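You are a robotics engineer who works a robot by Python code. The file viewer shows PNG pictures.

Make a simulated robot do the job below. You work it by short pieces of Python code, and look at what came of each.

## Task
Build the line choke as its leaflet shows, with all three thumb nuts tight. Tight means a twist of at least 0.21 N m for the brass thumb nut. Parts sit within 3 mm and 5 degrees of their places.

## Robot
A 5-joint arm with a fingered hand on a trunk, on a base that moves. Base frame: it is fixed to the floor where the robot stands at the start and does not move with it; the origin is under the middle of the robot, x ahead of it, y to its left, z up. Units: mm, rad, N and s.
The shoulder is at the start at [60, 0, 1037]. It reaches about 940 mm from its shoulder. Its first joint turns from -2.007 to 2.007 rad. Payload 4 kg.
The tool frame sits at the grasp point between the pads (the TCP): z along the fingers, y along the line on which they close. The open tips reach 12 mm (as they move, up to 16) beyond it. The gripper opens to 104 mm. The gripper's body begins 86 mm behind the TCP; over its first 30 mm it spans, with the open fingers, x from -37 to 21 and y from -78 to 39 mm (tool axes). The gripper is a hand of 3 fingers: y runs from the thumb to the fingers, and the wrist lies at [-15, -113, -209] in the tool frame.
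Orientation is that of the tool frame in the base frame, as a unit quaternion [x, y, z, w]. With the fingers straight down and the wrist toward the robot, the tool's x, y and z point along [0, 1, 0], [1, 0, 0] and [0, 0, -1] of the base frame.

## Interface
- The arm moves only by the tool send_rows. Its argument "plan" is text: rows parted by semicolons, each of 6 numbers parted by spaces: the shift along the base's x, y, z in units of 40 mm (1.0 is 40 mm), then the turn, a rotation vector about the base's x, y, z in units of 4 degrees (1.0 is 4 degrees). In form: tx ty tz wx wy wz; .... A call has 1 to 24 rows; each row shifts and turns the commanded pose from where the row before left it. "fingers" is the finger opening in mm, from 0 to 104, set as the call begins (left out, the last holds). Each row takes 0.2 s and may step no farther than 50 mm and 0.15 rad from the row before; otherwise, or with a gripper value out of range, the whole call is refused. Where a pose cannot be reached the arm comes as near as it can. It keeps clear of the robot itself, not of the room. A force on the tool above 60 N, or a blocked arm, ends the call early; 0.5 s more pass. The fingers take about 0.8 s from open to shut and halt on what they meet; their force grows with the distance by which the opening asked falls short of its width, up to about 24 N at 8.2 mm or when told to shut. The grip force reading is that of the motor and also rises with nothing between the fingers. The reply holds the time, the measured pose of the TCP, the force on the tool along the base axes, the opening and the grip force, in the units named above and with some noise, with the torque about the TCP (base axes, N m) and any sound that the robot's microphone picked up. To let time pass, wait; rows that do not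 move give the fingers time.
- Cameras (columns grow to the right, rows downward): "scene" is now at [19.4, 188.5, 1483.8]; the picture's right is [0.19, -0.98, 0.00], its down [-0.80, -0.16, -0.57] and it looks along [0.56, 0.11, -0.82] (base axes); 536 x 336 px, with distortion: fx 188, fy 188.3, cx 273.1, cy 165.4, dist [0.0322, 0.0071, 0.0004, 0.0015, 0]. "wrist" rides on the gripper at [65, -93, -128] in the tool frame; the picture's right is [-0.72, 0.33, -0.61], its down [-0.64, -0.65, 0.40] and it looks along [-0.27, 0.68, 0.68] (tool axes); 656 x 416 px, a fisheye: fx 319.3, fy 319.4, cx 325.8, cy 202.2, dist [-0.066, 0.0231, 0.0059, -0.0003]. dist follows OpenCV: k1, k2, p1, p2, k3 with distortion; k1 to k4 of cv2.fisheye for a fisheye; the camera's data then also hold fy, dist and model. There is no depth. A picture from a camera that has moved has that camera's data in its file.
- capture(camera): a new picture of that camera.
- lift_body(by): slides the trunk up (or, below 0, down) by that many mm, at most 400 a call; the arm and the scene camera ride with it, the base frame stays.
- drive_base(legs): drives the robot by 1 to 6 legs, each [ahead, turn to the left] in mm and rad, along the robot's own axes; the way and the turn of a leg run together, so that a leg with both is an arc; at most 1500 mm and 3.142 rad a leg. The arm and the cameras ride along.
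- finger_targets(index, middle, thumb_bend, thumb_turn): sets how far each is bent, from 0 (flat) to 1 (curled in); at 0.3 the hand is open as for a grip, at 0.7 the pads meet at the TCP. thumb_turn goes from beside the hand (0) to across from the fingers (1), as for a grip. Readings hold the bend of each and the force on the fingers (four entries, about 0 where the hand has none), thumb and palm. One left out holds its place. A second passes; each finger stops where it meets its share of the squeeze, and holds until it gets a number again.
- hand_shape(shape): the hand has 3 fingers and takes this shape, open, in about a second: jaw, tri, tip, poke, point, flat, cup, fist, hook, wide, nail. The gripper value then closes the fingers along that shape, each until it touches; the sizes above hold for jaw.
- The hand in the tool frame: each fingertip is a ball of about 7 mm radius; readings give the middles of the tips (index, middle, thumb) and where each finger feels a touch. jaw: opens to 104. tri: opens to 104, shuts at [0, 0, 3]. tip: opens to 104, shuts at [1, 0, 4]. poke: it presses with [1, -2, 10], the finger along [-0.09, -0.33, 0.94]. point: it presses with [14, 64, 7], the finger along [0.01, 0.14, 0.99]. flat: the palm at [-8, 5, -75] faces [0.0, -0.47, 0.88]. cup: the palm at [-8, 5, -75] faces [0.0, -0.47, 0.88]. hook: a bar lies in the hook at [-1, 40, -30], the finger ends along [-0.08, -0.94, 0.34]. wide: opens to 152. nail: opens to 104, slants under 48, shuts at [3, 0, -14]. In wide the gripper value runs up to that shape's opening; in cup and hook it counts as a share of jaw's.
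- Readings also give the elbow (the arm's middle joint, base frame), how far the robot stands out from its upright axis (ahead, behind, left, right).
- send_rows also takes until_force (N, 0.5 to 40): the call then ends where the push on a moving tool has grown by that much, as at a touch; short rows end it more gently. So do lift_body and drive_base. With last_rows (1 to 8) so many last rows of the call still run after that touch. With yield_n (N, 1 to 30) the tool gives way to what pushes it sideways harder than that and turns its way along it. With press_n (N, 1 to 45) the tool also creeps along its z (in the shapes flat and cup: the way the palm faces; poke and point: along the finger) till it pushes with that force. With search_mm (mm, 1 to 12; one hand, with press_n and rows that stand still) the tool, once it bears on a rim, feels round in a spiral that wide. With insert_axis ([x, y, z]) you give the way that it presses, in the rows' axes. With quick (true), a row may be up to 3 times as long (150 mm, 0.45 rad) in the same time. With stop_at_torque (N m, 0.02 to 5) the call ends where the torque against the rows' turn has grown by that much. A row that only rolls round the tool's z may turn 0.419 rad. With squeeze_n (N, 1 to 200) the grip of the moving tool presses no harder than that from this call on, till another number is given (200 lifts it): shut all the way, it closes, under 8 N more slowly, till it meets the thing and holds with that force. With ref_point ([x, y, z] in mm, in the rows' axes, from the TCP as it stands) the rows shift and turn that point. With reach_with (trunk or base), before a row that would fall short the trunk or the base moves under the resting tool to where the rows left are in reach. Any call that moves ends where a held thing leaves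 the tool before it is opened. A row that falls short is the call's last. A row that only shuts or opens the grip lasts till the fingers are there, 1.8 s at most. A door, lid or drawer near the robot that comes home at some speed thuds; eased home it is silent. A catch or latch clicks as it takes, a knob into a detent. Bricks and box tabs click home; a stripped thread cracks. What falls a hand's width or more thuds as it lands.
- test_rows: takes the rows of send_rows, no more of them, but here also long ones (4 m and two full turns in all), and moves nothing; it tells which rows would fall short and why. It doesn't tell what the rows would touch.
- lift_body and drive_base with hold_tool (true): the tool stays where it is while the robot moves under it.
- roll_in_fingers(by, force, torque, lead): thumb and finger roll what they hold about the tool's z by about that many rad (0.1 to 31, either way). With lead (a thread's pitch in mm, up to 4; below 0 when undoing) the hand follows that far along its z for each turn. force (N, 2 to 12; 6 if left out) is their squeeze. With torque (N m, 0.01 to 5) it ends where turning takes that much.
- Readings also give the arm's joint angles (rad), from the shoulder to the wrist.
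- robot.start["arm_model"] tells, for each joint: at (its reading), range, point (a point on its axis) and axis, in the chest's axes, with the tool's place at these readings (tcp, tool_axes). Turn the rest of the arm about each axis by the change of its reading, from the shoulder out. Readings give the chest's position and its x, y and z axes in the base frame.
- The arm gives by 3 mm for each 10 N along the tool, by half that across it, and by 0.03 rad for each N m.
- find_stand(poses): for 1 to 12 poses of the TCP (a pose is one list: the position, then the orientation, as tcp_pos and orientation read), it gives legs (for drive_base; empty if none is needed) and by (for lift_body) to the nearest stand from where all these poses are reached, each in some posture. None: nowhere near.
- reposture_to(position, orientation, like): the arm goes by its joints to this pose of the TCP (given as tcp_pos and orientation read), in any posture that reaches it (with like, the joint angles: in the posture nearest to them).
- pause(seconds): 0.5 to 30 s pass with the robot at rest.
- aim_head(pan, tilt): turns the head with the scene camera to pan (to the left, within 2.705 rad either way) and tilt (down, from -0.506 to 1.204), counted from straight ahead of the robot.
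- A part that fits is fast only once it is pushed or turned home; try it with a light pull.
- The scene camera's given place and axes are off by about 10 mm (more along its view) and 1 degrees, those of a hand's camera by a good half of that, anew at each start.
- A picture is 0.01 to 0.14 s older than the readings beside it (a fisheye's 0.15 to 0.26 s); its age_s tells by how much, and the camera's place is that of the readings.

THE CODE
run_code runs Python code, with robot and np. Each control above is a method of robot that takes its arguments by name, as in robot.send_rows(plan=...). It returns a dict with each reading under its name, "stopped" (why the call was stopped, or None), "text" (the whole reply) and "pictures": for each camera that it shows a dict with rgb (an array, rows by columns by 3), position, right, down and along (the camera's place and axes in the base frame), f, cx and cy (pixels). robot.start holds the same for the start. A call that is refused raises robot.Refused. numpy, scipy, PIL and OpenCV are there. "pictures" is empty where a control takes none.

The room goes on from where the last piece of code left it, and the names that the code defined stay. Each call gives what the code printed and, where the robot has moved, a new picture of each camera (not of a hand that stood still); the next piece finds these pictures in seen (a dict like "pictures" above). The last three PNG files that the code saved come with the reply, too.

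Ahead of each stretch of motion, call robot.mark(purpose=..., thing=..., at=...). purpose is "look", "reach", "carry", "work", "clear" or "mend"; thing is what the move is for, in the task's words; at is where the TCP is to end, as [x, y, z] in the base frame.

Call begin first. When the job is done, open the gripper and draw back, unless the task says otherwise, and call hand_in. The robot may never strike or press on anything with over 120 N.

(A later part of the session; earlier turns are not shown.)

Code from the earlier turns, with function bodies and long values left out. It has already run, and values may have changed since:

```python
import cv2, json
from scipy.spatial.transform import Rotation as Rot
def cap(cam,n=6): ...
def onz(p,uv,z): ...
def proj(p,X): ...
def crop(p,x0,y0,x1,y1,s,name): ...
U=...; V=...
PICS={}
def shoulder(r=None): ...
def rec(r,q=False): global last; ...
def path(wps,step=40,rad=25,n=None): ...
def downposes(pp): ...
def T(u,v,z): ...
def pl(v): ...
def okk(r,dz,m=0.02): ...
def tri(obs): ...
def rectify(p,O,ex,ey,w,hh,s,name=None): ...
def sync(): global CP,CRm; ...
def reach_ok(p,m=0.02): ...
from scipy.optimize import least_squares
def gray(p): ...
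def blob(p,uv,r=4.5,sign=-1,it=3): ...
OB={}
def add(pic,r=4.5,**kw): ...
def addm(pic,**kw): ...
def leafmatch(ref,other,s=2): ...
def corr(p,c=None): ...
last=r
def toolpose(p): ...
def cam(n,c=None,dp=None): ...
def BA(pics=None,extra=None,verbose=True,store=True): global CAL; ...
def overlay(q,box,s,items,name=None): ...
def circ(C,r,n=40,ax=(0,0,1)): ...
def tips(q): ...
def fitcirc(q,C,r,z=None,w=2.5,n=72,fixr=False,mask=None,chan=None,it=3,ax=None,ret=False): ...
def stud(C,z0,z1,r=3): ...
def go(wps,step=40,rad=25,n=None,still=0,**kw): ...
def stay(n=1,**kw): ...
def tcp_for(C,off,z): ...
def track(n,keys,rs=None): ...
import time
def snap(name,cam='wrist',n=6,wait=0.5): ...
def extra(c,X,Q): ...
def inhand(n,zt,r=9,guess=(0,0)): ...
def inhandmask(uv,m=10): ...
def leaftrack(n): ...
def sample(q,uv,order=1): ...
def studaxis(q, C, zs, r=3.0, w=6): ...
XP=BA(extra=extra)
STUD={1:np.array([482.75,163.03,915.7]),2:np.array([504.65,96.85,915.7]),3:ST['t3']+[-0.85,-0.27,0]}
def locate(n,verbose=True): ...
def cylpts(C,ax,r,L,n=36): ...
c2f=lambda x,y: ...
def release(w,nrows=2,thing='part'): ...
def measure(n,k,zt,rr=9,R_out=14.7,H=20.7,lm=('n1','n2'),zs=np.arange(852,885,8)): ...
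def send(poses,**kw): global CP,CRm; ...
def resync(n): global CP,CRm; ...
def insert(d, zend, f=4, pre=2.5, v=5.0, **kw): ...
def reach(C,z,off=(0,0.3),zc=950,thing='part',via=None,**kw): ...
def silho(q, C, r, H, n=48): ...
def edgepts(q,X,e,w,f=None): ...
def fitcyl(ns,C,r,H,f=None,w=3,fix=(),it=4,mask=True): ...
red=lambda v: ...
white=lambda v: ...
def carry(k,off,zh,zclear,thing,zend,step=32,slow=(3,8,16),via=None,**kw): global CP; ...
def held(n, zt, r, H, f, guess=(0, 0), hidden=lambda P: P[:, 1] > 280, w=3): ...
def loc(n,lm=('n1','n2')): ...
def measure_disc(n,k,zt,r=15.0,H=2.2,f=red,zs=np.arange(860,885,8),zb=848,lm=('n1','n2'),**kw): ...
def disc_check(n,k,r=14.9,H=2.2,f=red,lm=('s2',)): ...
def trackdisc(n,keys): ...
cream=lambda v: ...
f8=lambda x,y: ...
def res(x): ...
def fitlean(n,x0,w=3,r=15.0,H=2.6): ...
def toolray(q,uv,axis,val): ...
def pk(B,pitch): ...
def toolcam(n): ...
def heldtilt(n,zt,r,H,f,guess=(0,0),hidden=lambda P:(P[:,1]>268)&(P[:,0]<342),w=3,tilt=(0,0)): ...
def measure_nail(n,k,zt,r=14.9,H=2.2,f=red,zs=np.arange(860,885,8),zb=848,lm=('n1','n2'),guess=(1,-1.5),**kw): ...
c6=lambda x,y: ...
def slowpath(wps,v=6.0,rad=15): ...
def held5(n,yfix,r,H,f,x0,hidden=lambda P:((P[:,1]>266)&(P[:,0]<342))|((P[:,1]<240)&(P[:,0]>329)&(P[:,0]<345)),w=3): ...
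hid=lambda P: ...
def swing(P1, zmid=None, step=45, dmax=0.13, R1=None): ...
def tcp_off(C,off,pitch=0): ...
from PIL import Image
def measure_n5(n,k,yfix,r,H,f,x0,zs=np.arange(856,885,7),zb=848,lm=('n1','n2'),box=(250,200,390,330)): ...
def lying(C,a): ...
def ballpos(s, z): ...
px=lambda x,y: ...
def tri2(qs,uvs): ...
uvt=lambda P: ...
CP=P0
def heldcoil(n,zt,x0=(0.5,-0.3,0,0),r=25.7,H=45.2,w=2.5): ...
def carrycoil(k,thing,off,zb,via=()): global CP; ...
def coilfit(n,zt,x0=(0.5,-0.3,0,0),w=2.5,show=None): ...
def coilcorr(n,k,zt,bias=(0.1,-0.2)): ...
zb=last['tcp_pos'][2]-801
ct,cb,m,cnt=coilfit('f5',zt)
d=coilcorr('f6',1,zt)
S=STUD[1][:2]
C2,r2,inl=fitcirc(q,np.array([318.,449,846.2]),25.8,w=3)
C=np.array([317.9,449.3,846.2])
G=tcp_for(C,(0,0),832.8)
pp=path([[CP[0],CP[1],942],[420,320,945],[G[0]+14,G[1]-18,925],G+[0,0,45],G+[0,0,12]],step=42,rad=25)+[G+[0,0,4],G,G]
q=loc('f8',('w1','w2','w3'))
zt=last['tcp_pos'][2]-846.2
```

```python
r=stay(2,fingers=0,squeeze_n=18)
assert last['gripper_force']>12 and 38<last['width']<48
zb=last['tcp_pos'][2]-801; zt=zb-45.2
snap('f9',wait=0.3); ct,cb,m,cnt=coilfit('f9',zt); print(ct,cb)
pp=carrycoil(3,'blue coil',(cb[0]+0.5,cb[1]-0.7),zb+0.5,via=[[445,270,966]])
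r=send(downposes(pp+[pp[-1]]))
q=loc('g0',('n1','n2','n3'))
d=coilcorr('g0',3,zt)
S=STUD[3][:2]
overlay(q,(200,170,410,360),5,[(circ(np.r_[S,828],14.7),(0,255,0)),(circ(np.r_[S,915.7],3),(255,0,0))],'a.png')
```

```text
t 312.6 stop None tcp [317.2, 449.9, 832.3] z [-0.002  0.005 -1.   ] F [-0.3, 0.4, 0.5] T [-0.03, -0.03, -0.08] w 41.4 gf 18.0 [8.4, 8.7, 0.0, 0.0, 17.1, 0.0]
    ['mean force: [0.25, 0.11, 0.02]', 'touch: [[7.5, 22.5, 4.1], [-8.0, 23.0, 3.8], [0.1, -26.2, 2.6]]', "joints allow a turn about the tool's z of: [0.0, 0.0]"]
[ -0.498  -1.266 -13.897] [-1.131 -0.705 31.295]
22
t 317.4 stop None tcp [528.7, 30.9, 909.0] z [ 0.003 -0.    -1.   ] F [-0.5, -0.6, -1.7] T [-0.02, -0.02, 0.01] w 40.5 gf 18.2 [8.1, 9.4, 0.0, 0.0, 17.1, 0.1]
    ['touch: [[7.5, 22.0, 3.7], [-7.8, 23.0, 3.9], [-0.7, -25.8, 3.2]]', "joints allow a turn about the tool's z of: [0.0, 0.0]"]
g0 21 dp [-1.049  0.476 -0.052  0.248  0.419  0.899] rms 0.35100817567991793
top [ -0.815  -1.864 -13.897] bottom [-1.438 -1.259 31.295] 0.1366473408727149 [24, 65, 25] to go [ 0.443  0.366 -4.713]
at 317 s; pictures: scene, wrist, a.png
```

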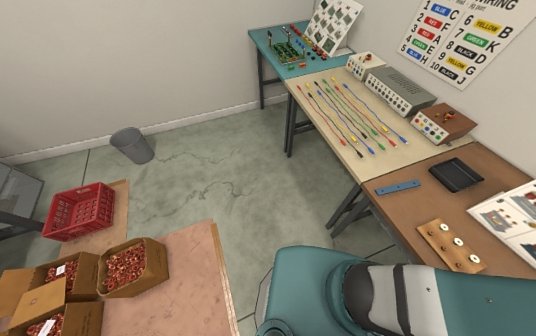

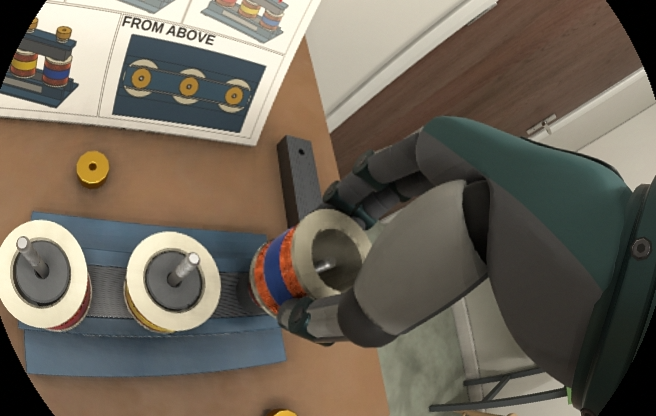

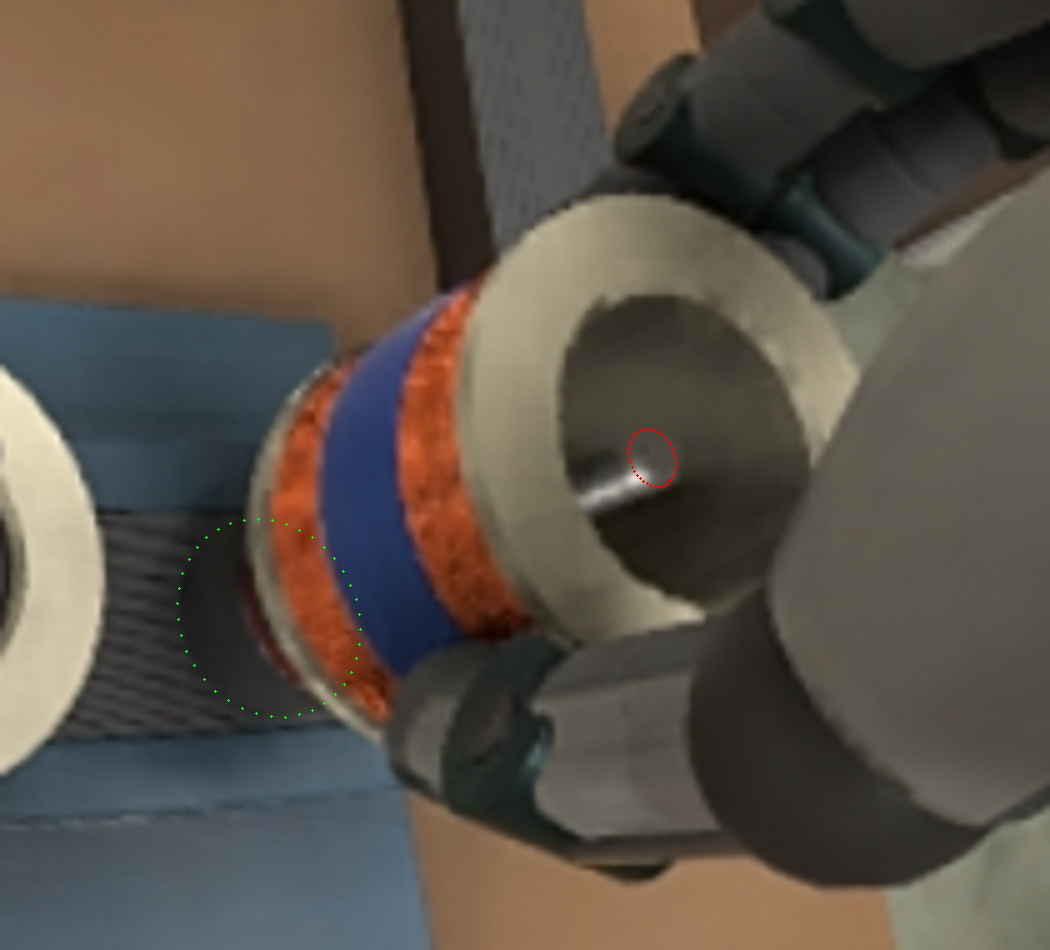

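```python
r=insert(d,856.0,f=7,pre=2.5,v=5.0)
print(last['touch'])
snap('g1'); crop(PICS['g1'],200,170,410,360,4,'b.png')
```

```text
t 320.9 stop stopped in row 13: the force on the tool changed by as much as was asked; the commanded pose now lies on the row's line, as far along as the tool got tcp [530.5, 31.0, 858.4] z [ 0.003 -0.    -1.   ] F [-0.4, -0.3, 1.1] T [-0.02, 0.01, 0.02] w 40.9 gf 18.4 [9.2, 10.0, 0.0, 0.1, 18.2, 0.0]
    ['touch: [[6.7, 22.3, 4.3], [-7.8, 22.6, 3.9], [-0.1, -26.8, 3.6]]', "joints allow a turn about the tool's z of: [0.0, 0.0]", "stopped in row 13: the force on the tool changed by as much as was asked; the commanded pose now lies on the row's line, as far along as the tool got"]
[[6.7, 22.3, 4.3], [-7.8, 22.6, 3.9], [-0.1, -26.8, 3.6]]
at 321 s; pictures: scene, wrist, b.png
```

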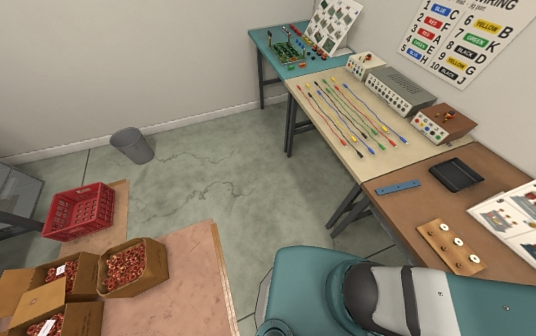

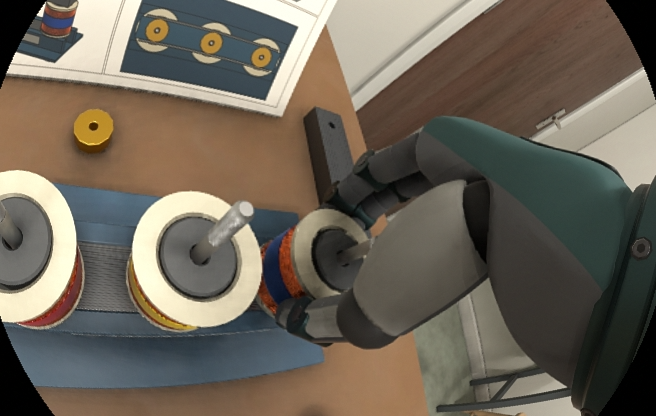

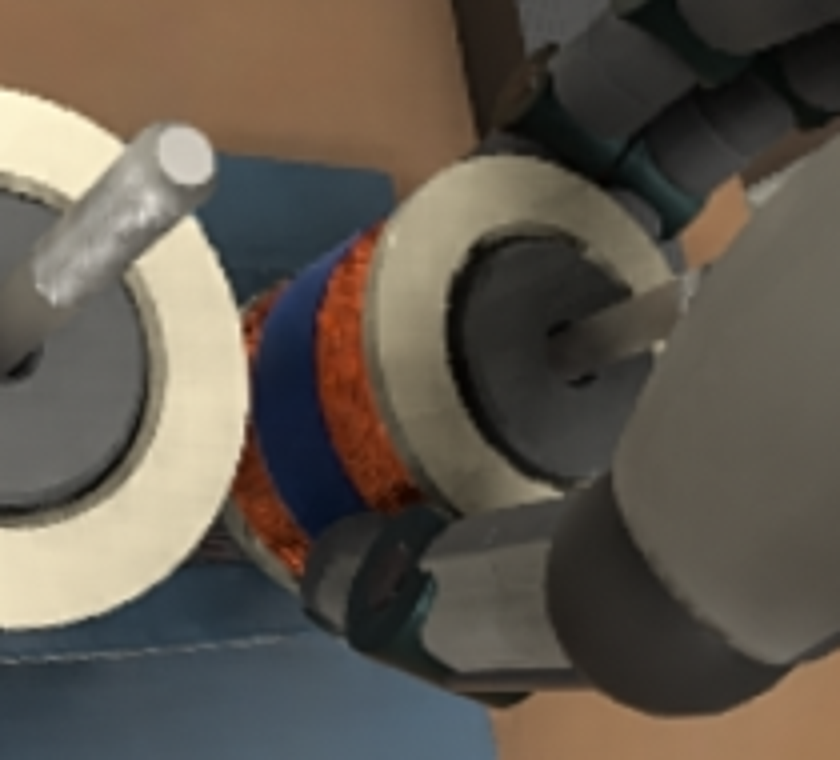

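```python
r=release(66,2,'blue coil')
robot.mark(purpose='clear',thing='blue coil',at=[CP[0]-25,CP[1]-25,975])
pp=path([[CP[0],CP[1],935],[CP[0]-25,CP[1]-25,975]],step=32,rad=20)
r=send(downposes(pp))
q=loc('g2',('n1','n2','n3'))
Image.fromarray(PICS['g2']['rgb']).resize((1312,832),Image.LANCZOS).save('w.png')
print(robot.start['arm_model'])
```

```text
t 322.3 stop None tcp [528.0, 31.6, 858.3] z [ 0.003 -0.    -1.   ] F [0.6, 0.2, -0.2] T [0.03, -0.01, -0.01] w 66.9 gf 0.0 [0.0, 0.1, 0.0, 0.0, 0.0, 0.0]
    ['mean force: [0.17, -0.07, 0.23]', "joints allow a turn about the tool's z of: [0.0, 0.0]"]
t 324.0 stop None tcp [504.9, 6.1, 972.6] z [ 0.006 -0.001 -1.   ] F [0.5, 0.3, 0.0] T [0.0, 0.01, 0.01] w 66.9 gf 0.0 [0.0, 0.0, 0.0, 0.1, 0.1, 0.1]
    ["joints allow a turn about the tool's z of: [0.0, 0.0]"]
g2 30 dp [-1.532  1.289 -0.148 -0.389  1.587  5.533] rms 0.25977736159733167
{'at': [0.60912, 0.40876, 0.0, 1.56539, 0.0, 0.52168, -0.0075], 'range': [[-1.95477, 1.95477], [-0.31416, 2.70526], [0.0, 0.0], [0.03491, 2.56563], [0.0, 0.0], [-2.00713, 2.00713], [-3.00197, 3.00197]], 'point': [[60.0, 0.0, -99.9], [60.0, 0.0, 0.1], [93.2, -23.1, 93.5], [198.7, -96.8, 296.6], [296.3, -164.9, 286.4], [478.2, -291.8, 191.8], [512.8, -315.9, 135.9]], 'axis': [[0.0, 0.0, -1.0], [0.5722, 0.8201, 0.0], [0.0, 0.0, 0.0], [0.5722, 0.8201, 0.0], [0.0, 0.0, 0.0], [0.5722, 0.8201, 0.0], [0.4935, -0.3443, -0.7987]], 'slides': [False, False, False, False, False, False, False], 'tcp': [579.7, -344.5, -17.5], 'tool_axes': [[0.5672, 0.8235, -0.0045], [0.8235, -0.5673, -0.0001], [-0.0026, -0.0037, -1.0]]}
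at 324 s; pictures: scene, wrist, w.png
```

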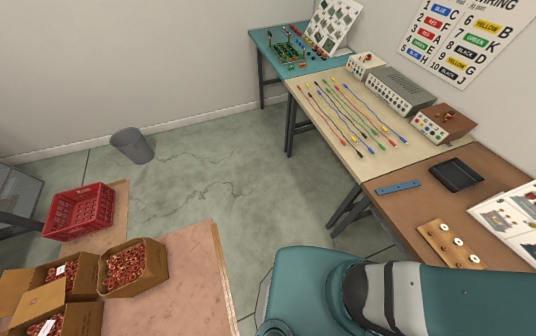

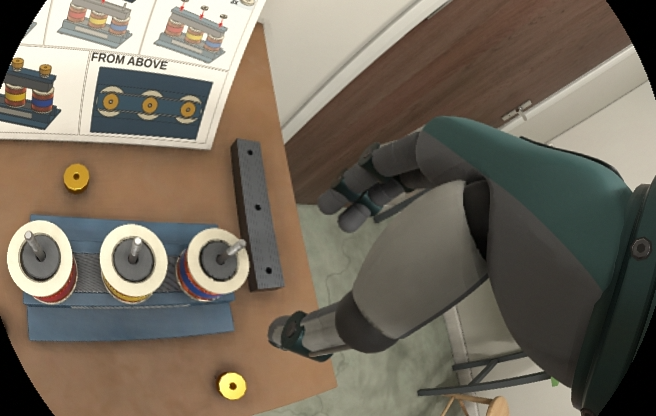

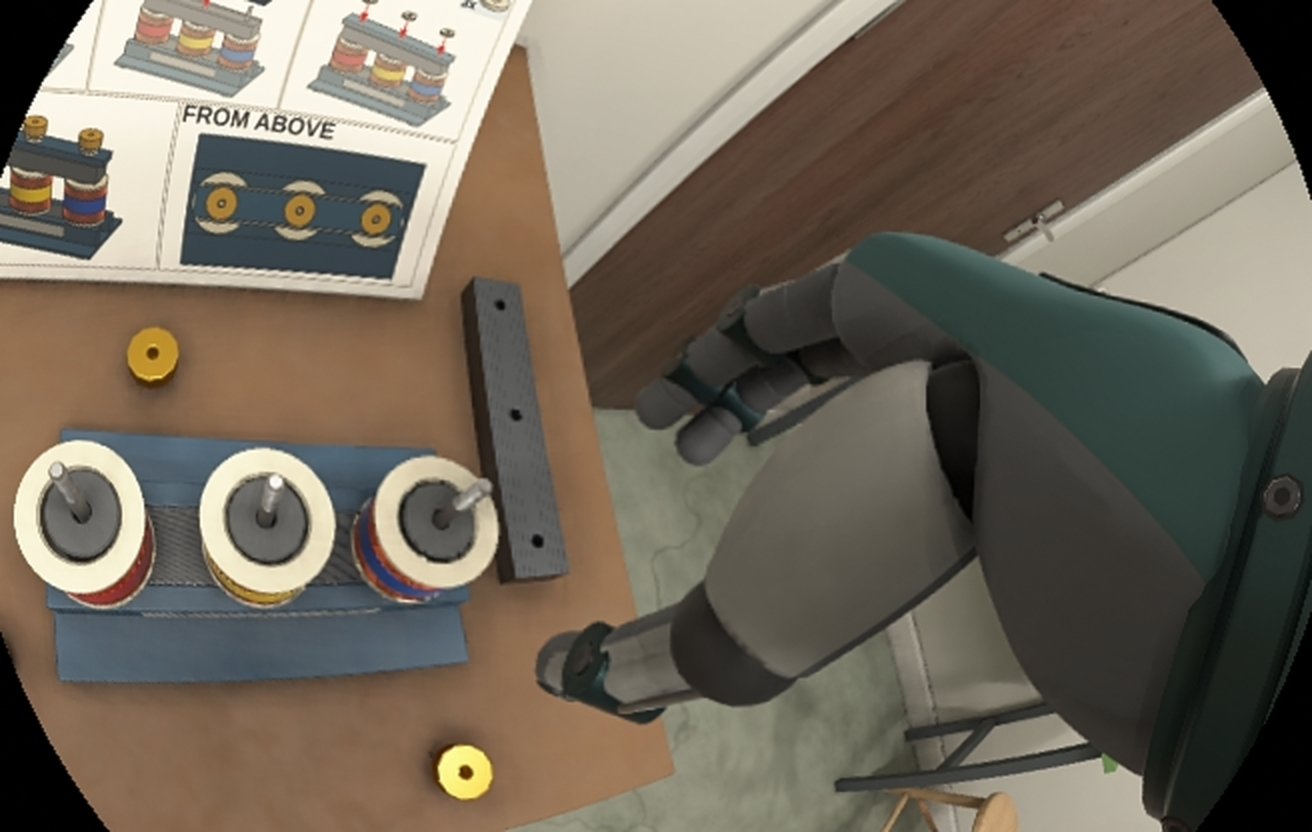

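```python
q=cam('g2')
H0=[onz(q,np.array(p)/2,819.5) for p in ((538,541),(516,414),(500,304))]
YH=[]
for i,h in enumerate(H0):
    qs=[];uvs=[]
    for n in ('g2','c9','c6','c7','c8','d5','d6','g0','g1'):
        qq=cam(n); uv=proj(qq,h)
        if i==0 and n!='g2': continue
        if i==1 and n in('d6','g0','g1'): continue
        uv=blob(PICS[n],uv,4.5); qs.append(qq); uvs.append(uv)
    if len(qs)>1:
        P=tri2(qs,uvs); print(i,P,uvt(P),[np.round(proj(a,P)-b,1) for a,b in zip(qs,uvs)])
    else: P=onz(qs[0],uvs[0],819.5); print(i,P,uvt(P),XP['y3'])
    YH.append(P)
crop(PICS['g2'],215,125,305,305,6,'a.png'); crop(PICS['f8'],95,95,355,220,5,'b.png'); crop(PICS['f4'],0,110,260,300,5,'c.png')
```

```text
0 [550.631 -38.787 819.5  ] [ 508.8 -214.   819.5] [552.24  -38.173 818.196]
1 [617.064 -17.109 819.148] [ 578.7 -214.8  819.1] [array([0.1, 0. ]), array([-0.2,  0. ]), array([-0.1,  0. ]), array([ 0. , -0.2]), array([0.3, 0.1]), array([-0.1, -0. ])]
2 [681.968   5.735 820.953] [ 647.5 -214.1  821. ] [array([-0.1,  0. ]), array([-0.2,  0. ]), array([0.2, 0.2]), array([ 0.2, -0.2]), array([ 0.3, -0. ]), array([-0.1, -0.1]), array([-0. , -0.2]), array([-0.1,  0.1]), array([0. , 0.2])]
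at 324 s; pictures: a.png, b.png, c.png
```

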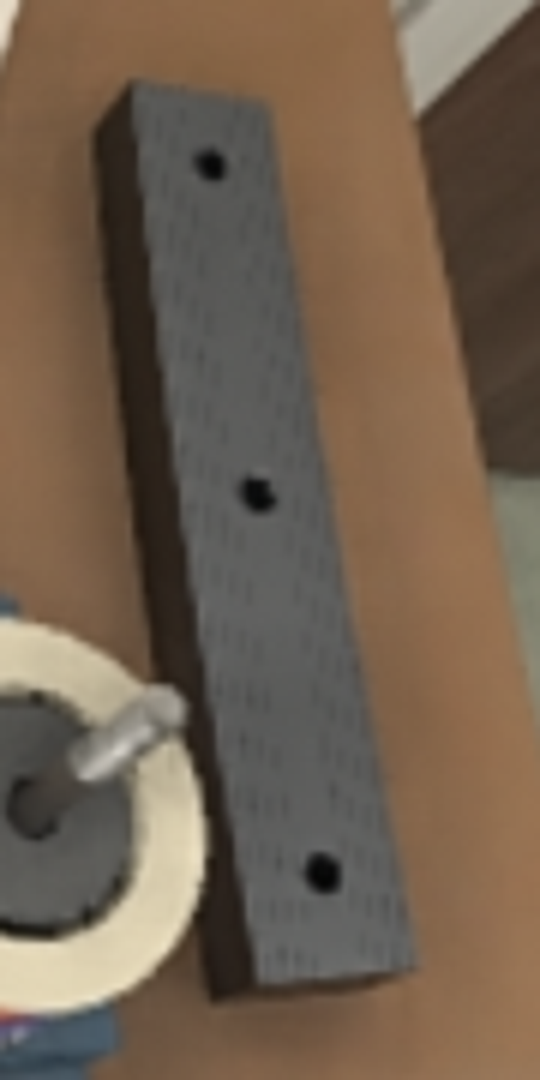

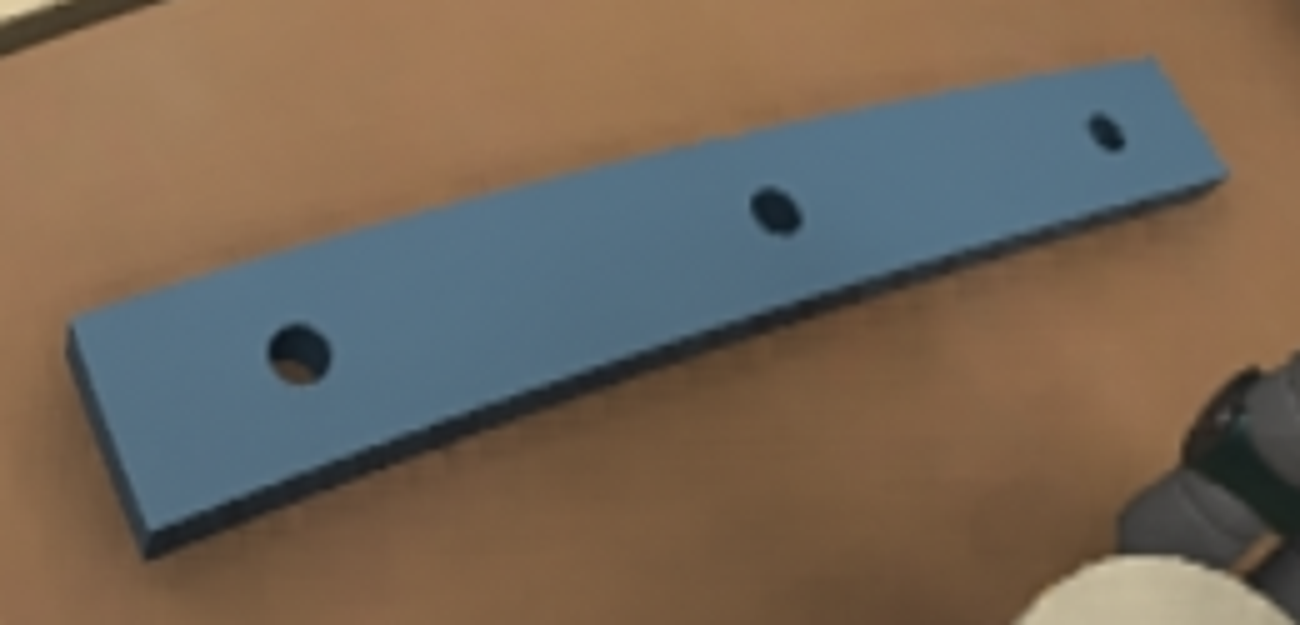

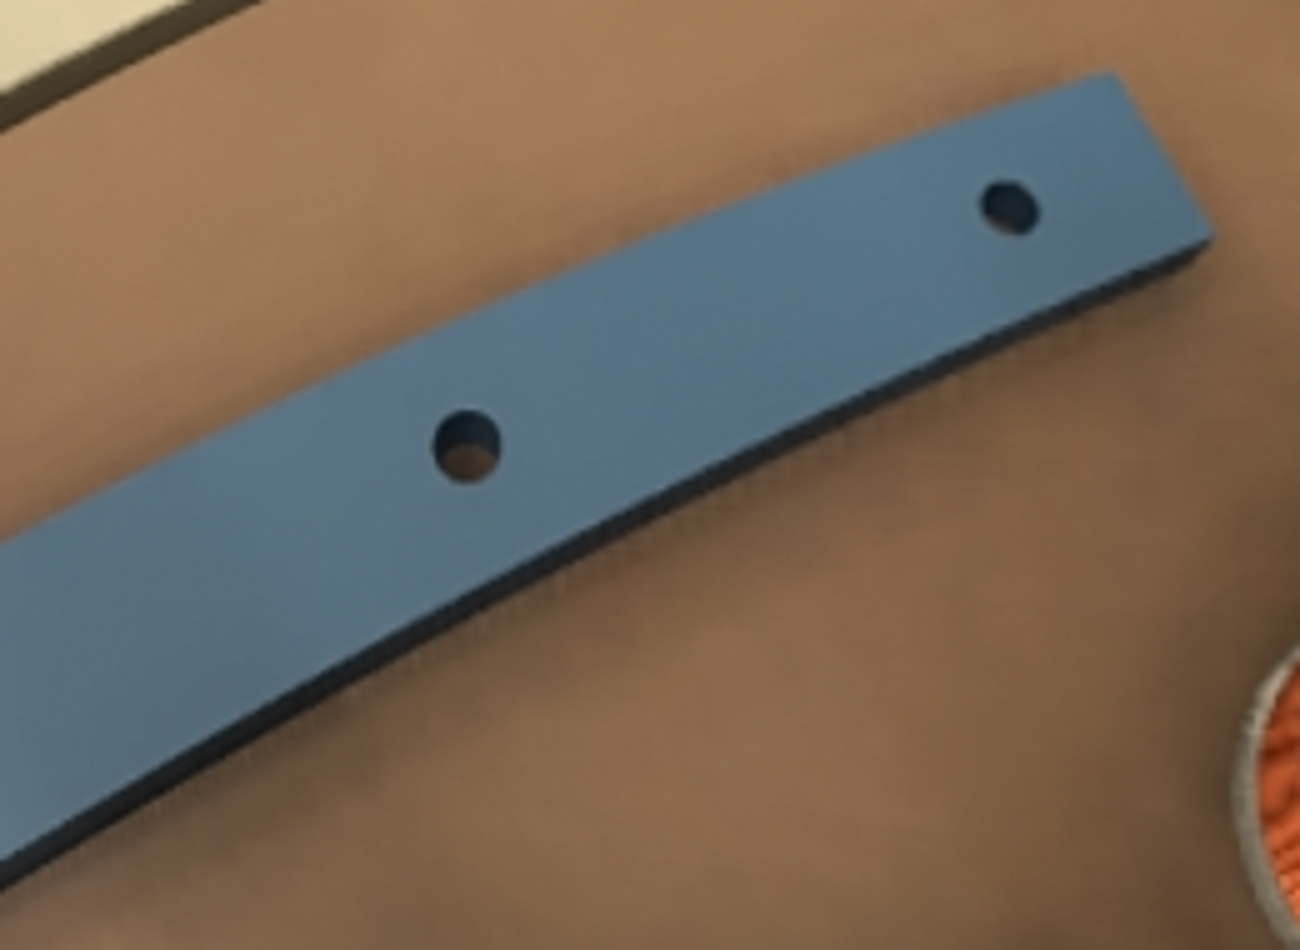

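```python
def barpts(c,yaw,L,W,H,z0=801):
    a=np.array([np.cos(yaw),np.sin(yaw),0]); b=np.array([-a[1],a[0],0]); C=np.array([c[0],c[1],z0+H])
    return lambda s,t,h=0: C+a*s+b*t-[0,0,h]
def barlines(f,L,W,H,hr=3.6):
    out=[]
    for h,col in ((0,(0,255,0)),(H,(255,255,0))):
        cs=[f(s*L/2,t*W/2,h) for s,t in ((-1,-1),(1,-1),(1,1),(-1,1),(-1,-1))]
        for p,q_ in zip(cs[:-1],cs[1:]): out.append((np.linspace(p,q_,int(np.linalg.norm(p-q_)/2)),col))
    n=f(0,0,0)-f(0,0,1)
    for s in (-69.7,0,69.7): out.append((circ(f(s,0,0),hr,16,n),(255,0,255)))
    return out
pa=lambda x,y:np.array([215+x/6-0.42,125+y/6-0.42]); pb=lambda x,y:np.array([95+x/5-.4,95+y/5-.4]); pc=lambda x,y:np.array([x/5-.4,110+y/5-.4])
# yoke
q=cam('g2'); obs=[((1,1,0),pa(134,80)),((1,-1,0),pa(271,99)),((-1,1,0),pa(256,983)),((-1,-1,0),pa(416,967)),((1,1,1),pa(93,136)),((-1,1,1),pa(211,1003))]
def res(x):
    f=barpts(x[:2],x[2],*x[3:6]); r_=[proj(q,f(s*x[3]/2,t*x[4]/2,h*x[5]))-uv for (s,t,h),uv in obs]
    r_+=[(proj(q,f(s,0,0))-pa(*uv))*2 for s,uv in ((-69.7,(323,873)),(0,(257,493)),(69.7,(210,165)))]
    return np.concatenate(r_)
s=least_squares(res,[617,-17,np.radians(18.8),180,28,19]); YK=s.x; print(YK,np.degrees(YK[2]),uvt(np.r_[YK[:2],0]),np.abs(s.fun).max())
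overlay(q,(215,125,305,305),6,barlines(barpts(YK[:2],YK[2],*YK[3:6]),*YK[3:6]),'a.png')
q8,q4=cam('f8'),cam('f4')
obs=[(q8,(-1,1,0),pb(74,323)),(q8,(-1,-1,0),pb(149,533)),(q8,(1,1,0),pb(1155,57)),(q8,(1,-1,0),pb(1229,173)),(q8,(-1,-1,1),pb(146,562)),(q4,(1,1,0),pc(1114,70)),(q4,(1,-1,0),pc(1215,234))]
hol=[(q8,-69.7,pb(299,354)),(q8,0,pb(776,211)),(q8,69.7,pb(1106,132)),(q4,0,pc(467,447)),(q4,69.7,pc(1009,207))]
def res(x):
    f=barpts(x[:2],x[2],*x[3:6]); r_=[proj(qq,f(s*x[3]/2,t*x[4]/2,h*x[5]))-uv for qq,(s,t,h),uv in obs]
    r_+=[(proj(qq,f(s,0,0))-uv) for qq,s,uv in hol]
    return np.concatenate(r_)
s=least_squares(res,[*T(480,405,0)[:2],np.radians(12),180,28,5]); CB=s.x; print(CB,np.degrees(CB[2]),uvt(np.r_[CB[:2],0]),np.round(s.fun,1))
overlay(q8,(95,95,355,220),5,barlines(barpts(CB[:2],CB[2],*CB[3:6]),*CB[3:6]),'b.png')
q=cam('g2'); print([uvt(onz(q,np.array(p)/2,801)) for p in ((675,772),(525,46),(600,440),(467,662),(57,682),(420,298))])
```

```text
[616.238 -16.217   0.317 174.477  30.984  19.836] 18.182372882277544 [ 578.2 -213.7    0. ] 0.6883238982667308
[323.796 541.44    0.209 189.102  25.747   5.177] 11.976217501103344 [480.8 408.4   0. ] [-1.3 -0.2  0.3  0.2 -0.3 -2.1  0.7 -1.9  0.2 -1.4 -0.5  1.1  0.1  0.6  1.4 -0.3  0.5 -1.  -0.2 -1.6  0.8  2.2 -0.9  1.8]
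[array([ 363.5, -279.9,  801. ]), array([ 979.4, -284.5,  801. ]), array([ 572.6, -282.9,  801. ]), array([ 453.1, -170.8,  801. ]), array([453.8,  31. , 801. ]), array([ 658.2, -171.9,  801. ])]
at 324 s; pictures: a.png, b.png
```

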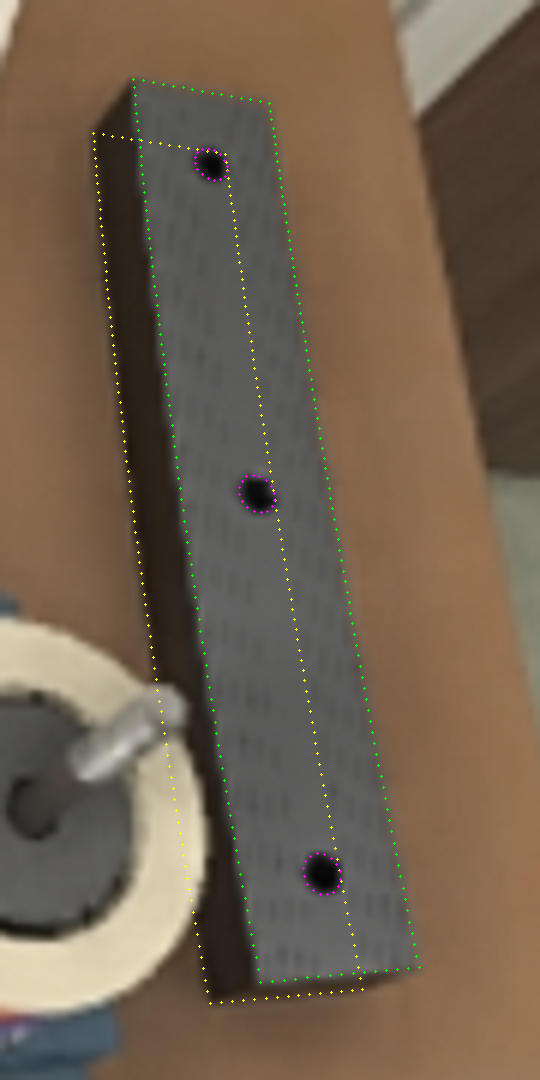

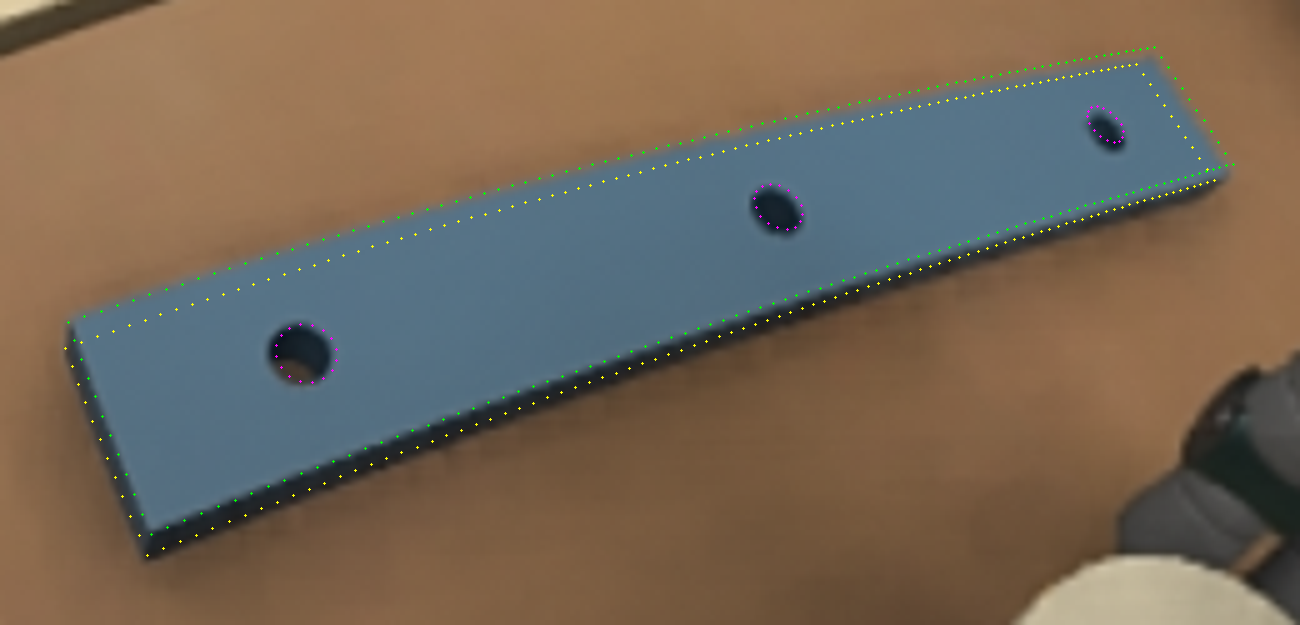

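```python
SC={}
SC['left']=cap('scene')
robot.mark(purpose='look',thing='floor to the right of the table',at=list(CP))
r=robot.aim_head(pan=-2.5,tilt=0.95); rec(r)
time.sleep(0.5); SC['right']=cap('scene')
Image.fromarray(SC['right']['rgb']).resize((1608,1008),Image.LANCZOS).save('s.png')
print({k:v for k,v in SC['right'].items() if k!='rgb'}); print(last['text'])
```

```text
t 326.8 stop None tcp [504.8, 5.9, 972.3] z [ 0.003 -0.001 -1.   ] F [0.4, -0.1, 0.4] T [0.02, -0.02, 0.03] w 66.9 gf 0.1 [0.0, 0.0, 0.1, 0.0, 0.1, 0.0]
{'position': array([-164.9,   49.3, 1484.4]), 'right': array([-0.922, -0.388,  0.   ]), 'down': array([-0.316,  0.75 , -0.581]), 'along': array([ 0.226, -0.535, -0.814]), 'f': 188.0, 'cx': 273.1, 'cy': 165.4, 'fy': 188.3, 'dist': array([0.032, 0.007, 0.   , 0.002, 0.   ]), 'model': 'radial', 'age_s': 0.03}
time_s: 326.8
tcp_pos: [504.8, 5.9, 972.3]
orientation: [0.832, 0.555, 0.001, 0.001]
ft_force: [0.4, -0.1, 0.4]
ft_torque: [0.02, -0.02, 0.03]
width: 66.9
gripper_force: 0.1
shape: tri
bend: [0.44, 0.44, 0.44, 0.99]
finger forces: [0.0, 0.0, 0.1, 0.0, 0.1, 0.0]
fingertips: [[9.3, 40.5, 4.0], [-8.1, 39.9, 3.9], [-0.3, -40.8, 3.7]]
joint angles: [1.719, 0.234, 0.0, 1.958, 0.0, 0.298, 0.002]
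elbow: [109.2, 154.5, 1357.0]
trunk travel left (down, up): [-550.0, 440.0]
robot x, y, heading: [-14.0, 142.4, 1.323]
stands out: [286.0, 286.0, 326.0, 605.0]
chest position: [-13.9, 141.0, 1037.2]
chest axes: [[0.2421, 0.9702, 0.0], [-0.9702, 0.2421, 0.0], [0.0, 0.0, 1.0]]
head pan, tilt: [-2.498, 0.951]
at 327 s; pictures: scene, wrist, s.png
```

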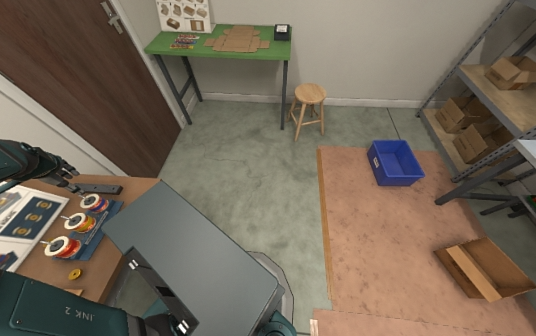

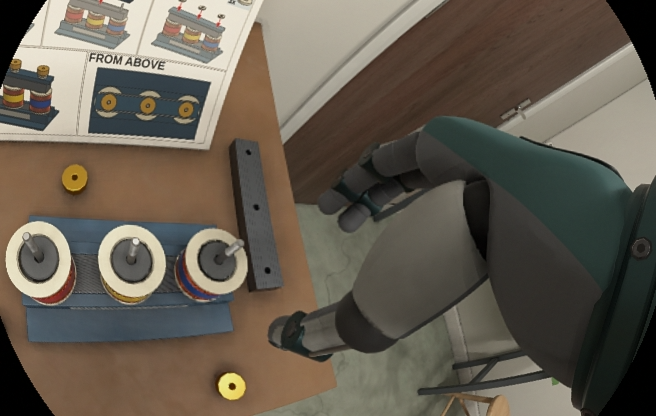

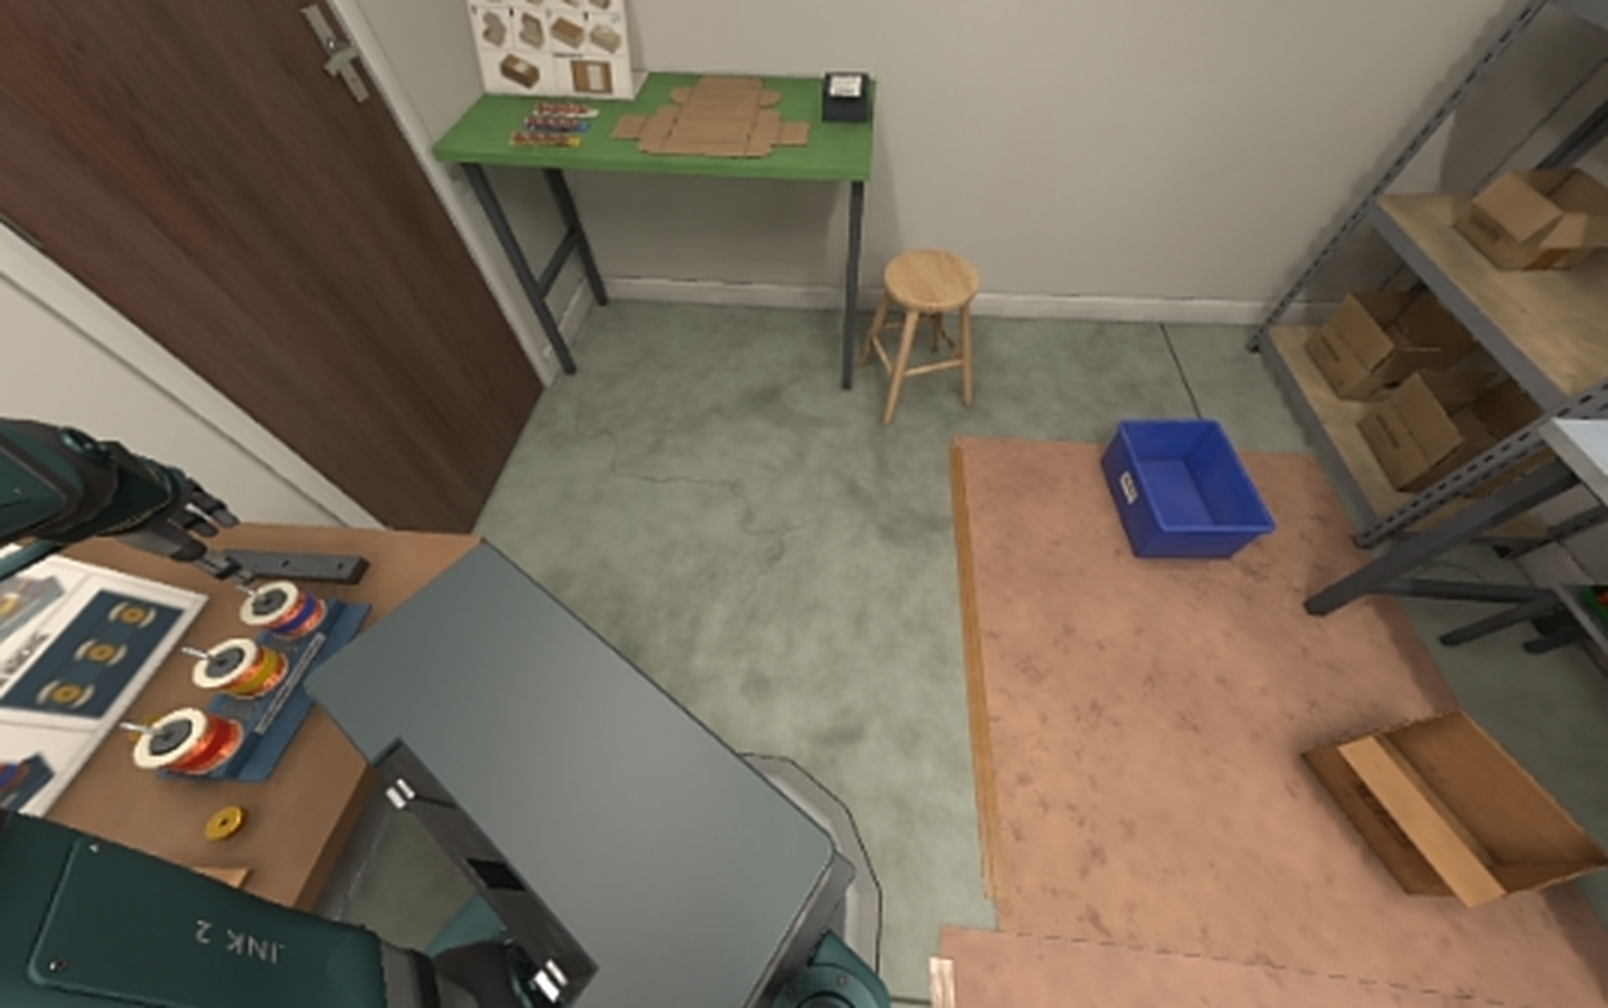

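```python
def floormap(ps,u0=-1300,u1=1100,v0=-2000,v1=1000,s=2.5,z=0):
    us=np.arange(u1,u0,-s); vs=np.arange(v1,v0,-s); VV,UU=np.meshgrid(vs,us)
    P=UU[...,None]*np.r_[U[:2],0]+VV[...,None]*np.r_[V[:2],0]+[0,0,z]
    out=np.zeros(P.shape,np.uint8)
    for p in ps:
        X=P.reshape(-1,3); uv=proj(p,X); d=X-p['position']; dz=d@p['along']
        ok=(dz>0.45*np.linalg.norm(d,axis=1))&(uv[:,0]>1)&(uv[:,0]<534)&(uv[:,1]>1)&(uv[:,1]<334)
        im=cv2.remap(p['rgb'],uv[:,0].reshape(P.shape[:2]).astype(np.float32),uv[:,1].reshape(P.shape[:2]).astype(np.float32),cv2.INTER_LINEAR)
        m=ok.reshape(P.shape[:2]); out[m]=im[m]
    f=lambda u,v:(int((v1-v)/s),int((u1-u)/s))
    for u in range(-1000,1001,500): cv2.line(out,f(u,v0),f(u,v1),(255,255,255),1); cv2.putText(out,'u%d'%u,f(u+10,v1-10),0,.5,(255,255,0))
    for v in range(-1500,1001,500): cv2.line(out,f(u0,v),f(u1,v),(255,255,255),1); cv2.putText(out,'v%d'%v,f(u1-50,v-10),0,.5,(255,255,0))
    cv2.rectangle(out,f(365,-283),f(980,473),(255,0,0),1)
    return out,f
im,fm=floormap([SC['left'],SC['right']])
b=uvt(np.array([-14,142.4,0])); print(b)
cv2.circle(im,fm(b[0],b[1]),int(286/2.5),(0,255,0),1); cv2.circle(im,fm(b[0],b[1]),int(326/2.5),(0,255,255),1)
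Image.fromarray(im).save('m.png')
```

```text
[ 32.6 139.3   0. ]
at 327 s; pictures: m.png
```

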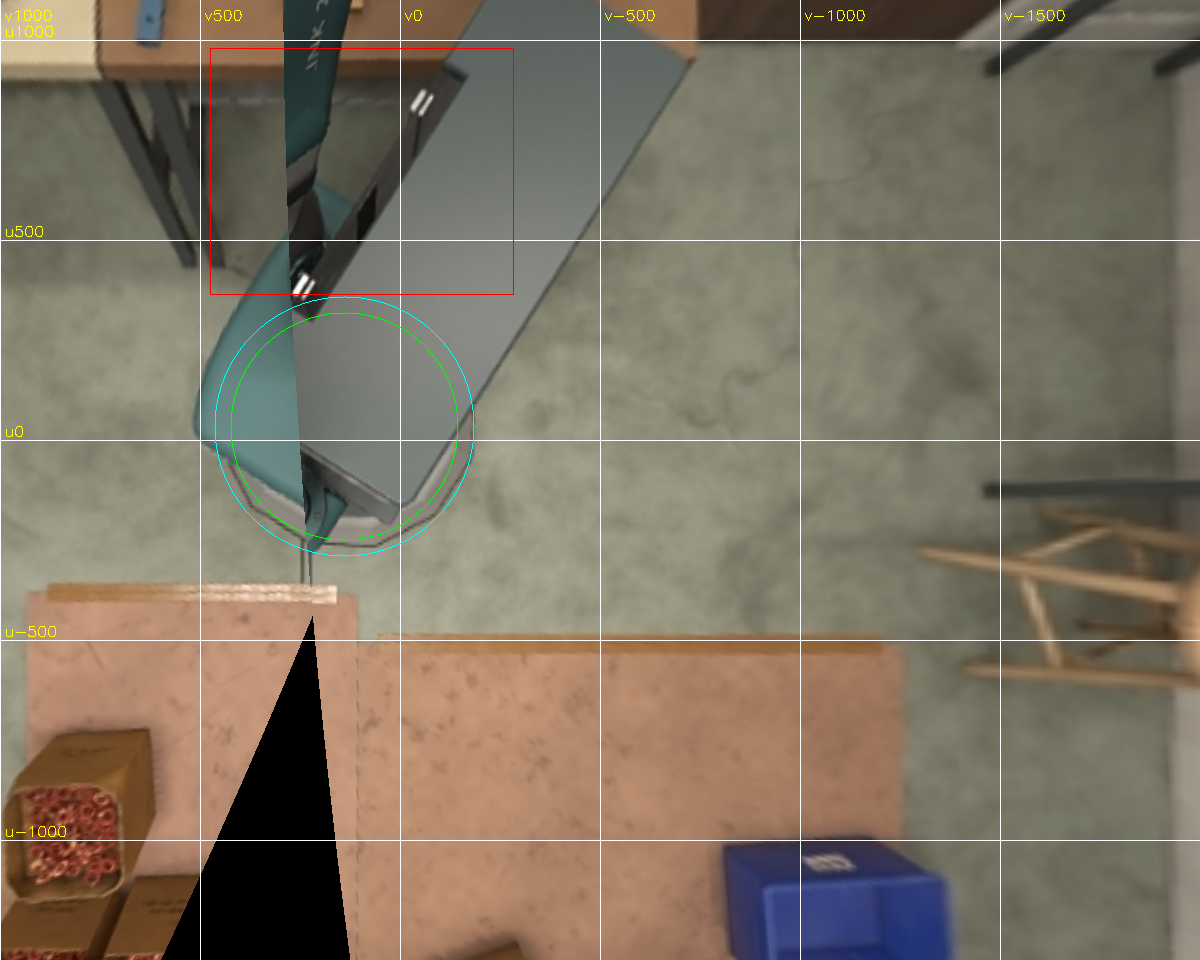

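```python
def simlegs(legs,x=None):
    x=np.array(x if x is not None else last['robot x, y, heading'] if 'robot x, y, heading' in last else [np.nan]*3,float); out=[x.copy()]
    for a,t in legs:
        for i in range(40):
            x[2]+=t/80; x[0]+=a/40*np.cos(x[2]); x[1]+=a/40*np.sin(x[2]); x[2]+=t/80; out.append(x.copy())
    return np.array(out)
print([k for k in last if k not in('pictures','text')])
legs=[[-1193,2.146],[-113,0]]
tr=simlegs(legs,[-14,142.4,1.324]); uv_=np.c_[tr[:,:2]@U[:2],tr[:,:2]@V[:2]]
print(uv_[-1],np.degrees(tr[-1,2])-18.78,'corner',np.hypot(*(uv_-[365,-283]).T).min(),'leg',np.hypot(*(uv_-[441,-247]).T).min())
h0=np.array(last['tcp_pos'][:2])-tr[0,:2]; hand=np.array([t[:2]+Rot.from_rotvec([0,0,t[2]-tr[0,2]]).apply([*h0,0])[:2] for t in tr]); print(np.round(np.c_[hand@U[:2],hand@V[:2]][::10]))
robot.mark(purpose='reach',thing='yoke bar',at=[YK[0],YK[1],815.5])
r=robot.drive_base(legs=legs); rec(r); print(r['text'])
```

```text
['stopped', 'time_s', 'tcp_pos', 'orientation', 'ft_force', 'ft_torque', 'width', 'gripper_force', 'shape', 'bend', 'finger forces', 'fingertips', 'joint angles', 'elbow', 'trunk travel left (down, up)', 'robot x, y, heading', 'stands out', 'chest position', 'chest axes', 'head pan, tilt']
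[ 612.685 -718.72 ] 180.0363549103961 corner 375.79263615261027 leg 453.59508988309824
[[ 480. -157.]
 [ 480. -168.]
 [ 485. -177.]
 [ 494. -182.]
 [ 505. -182.]
 [ 533. -182.]
 [ 561. -182.]
 [ 590. -182.]
 [ 618. -182.]]
t 334.0 stop None tcp [625.1, 39.0, 973.5] z [-0.     0.004 -1.   ] F [0.0, 0.5, 0.3] T [0.0, -0.03, 0.02] w 66.9 gf 0.1 [0.0, 0.0, 0.1, 0.1, 0.0, 0.0]
    ['cut short: leg 1']
time_s: 334.0
tcp_pos: [625.1, 39.0, 973.5]
orientation: [-0.099, 0.995, 0.002, 0.0]
ft_force: [0.0, 0.5, 0.3]
ft_torque: [0.0, -0.03, 0.02]
width: 66.9
gripper_force: 0.1
shape: tri
bend: [0.44, 0.44, 0.44, 0.99]
finger forces: [0.0, 0.0, 0.1, 0.1, 0.0, 0.0]
fingertips: [[9.3, 40.5, 4.0], [-8.1, 39.9, 3.9], [-0.3, -40.8, 3.7]]
joint angles: [1.719, 0.232, 0.0, 1.96, 0.0, 0.298, 0.002]
elbow: [722.8, -373.8, 1359.2]
trunk travel left (down, up): [-550.0, 440.0]
robot x, y, heading: [803.2, -463.6, -2.794]
stands out: [286.0, 286.0, 326.0, 604.0]
chest position: [803.2, -464.7, 1037.2]
chest axes: [[-0.9396, -0.3422, -0.0001], [0.3422, -0.9396, 0.0001], [-0.0001, 0.0, 1.0]]
head pan, tilt: [-2.498, 0.951]
cut short: leg 1
at 334 s; pictures: scene, wrist
```

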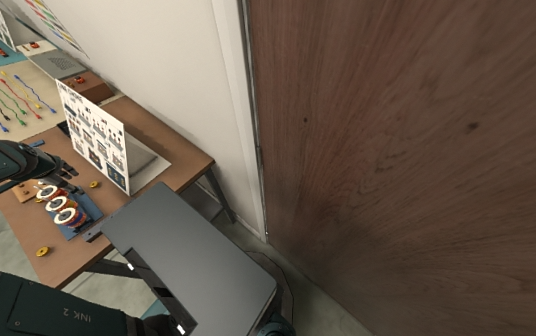

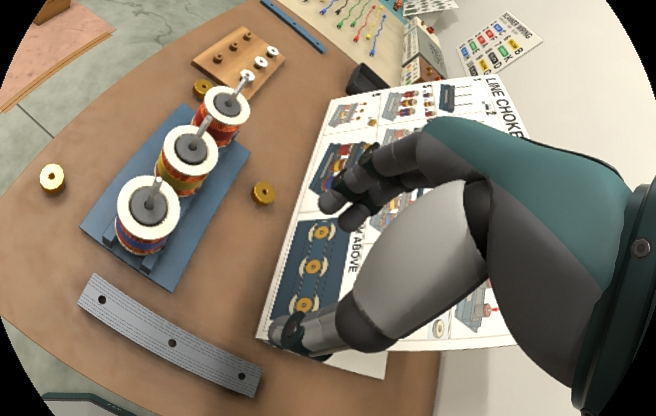

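```python
sync()
p=snap('h0'); q=cam('h0')
f=barpts(YK[:2],YK[2],*YK[3:6])
for i,s_ in enumerate((-69.7,0,69.7)): XP['yh%d'%i]=f(s_,0,0); OB['yh%d'%i]={}
for k in ('n1','n3','yh0','yh1','yh2'):
    uv=proj(q,XP[k]); print(k,uv,blob(p,uv,5)-uv)
overlay(q,(30,90,330,410),3,barlines(f,*YK[3:6])+[(circ(STUD[k],3),(255,0,0)) for k in STUD]+[(circ(np.r_[STUD[k][:2],873.6],14.7),(0,255,0)) for k in STUD],'a.png')
print(shoulder(),uvt(shoulder()))
```

```text
n1 [265.458 189.761] [-1.415  1.757]
n3 [ 54.253 173.982] [-3.05  1.85]
yh0 [104.982 296.11 ] [-3.319  3.145]
yh1 [174.813 339.548] [-2.909  3.12 ]
yh2 [243.812 372.826] [-2.516  2.959]
[ 746.824 -485.232 1037.194] [ 550.9 -699.8 1037.2]
at 334 s; pictures: a.png
```

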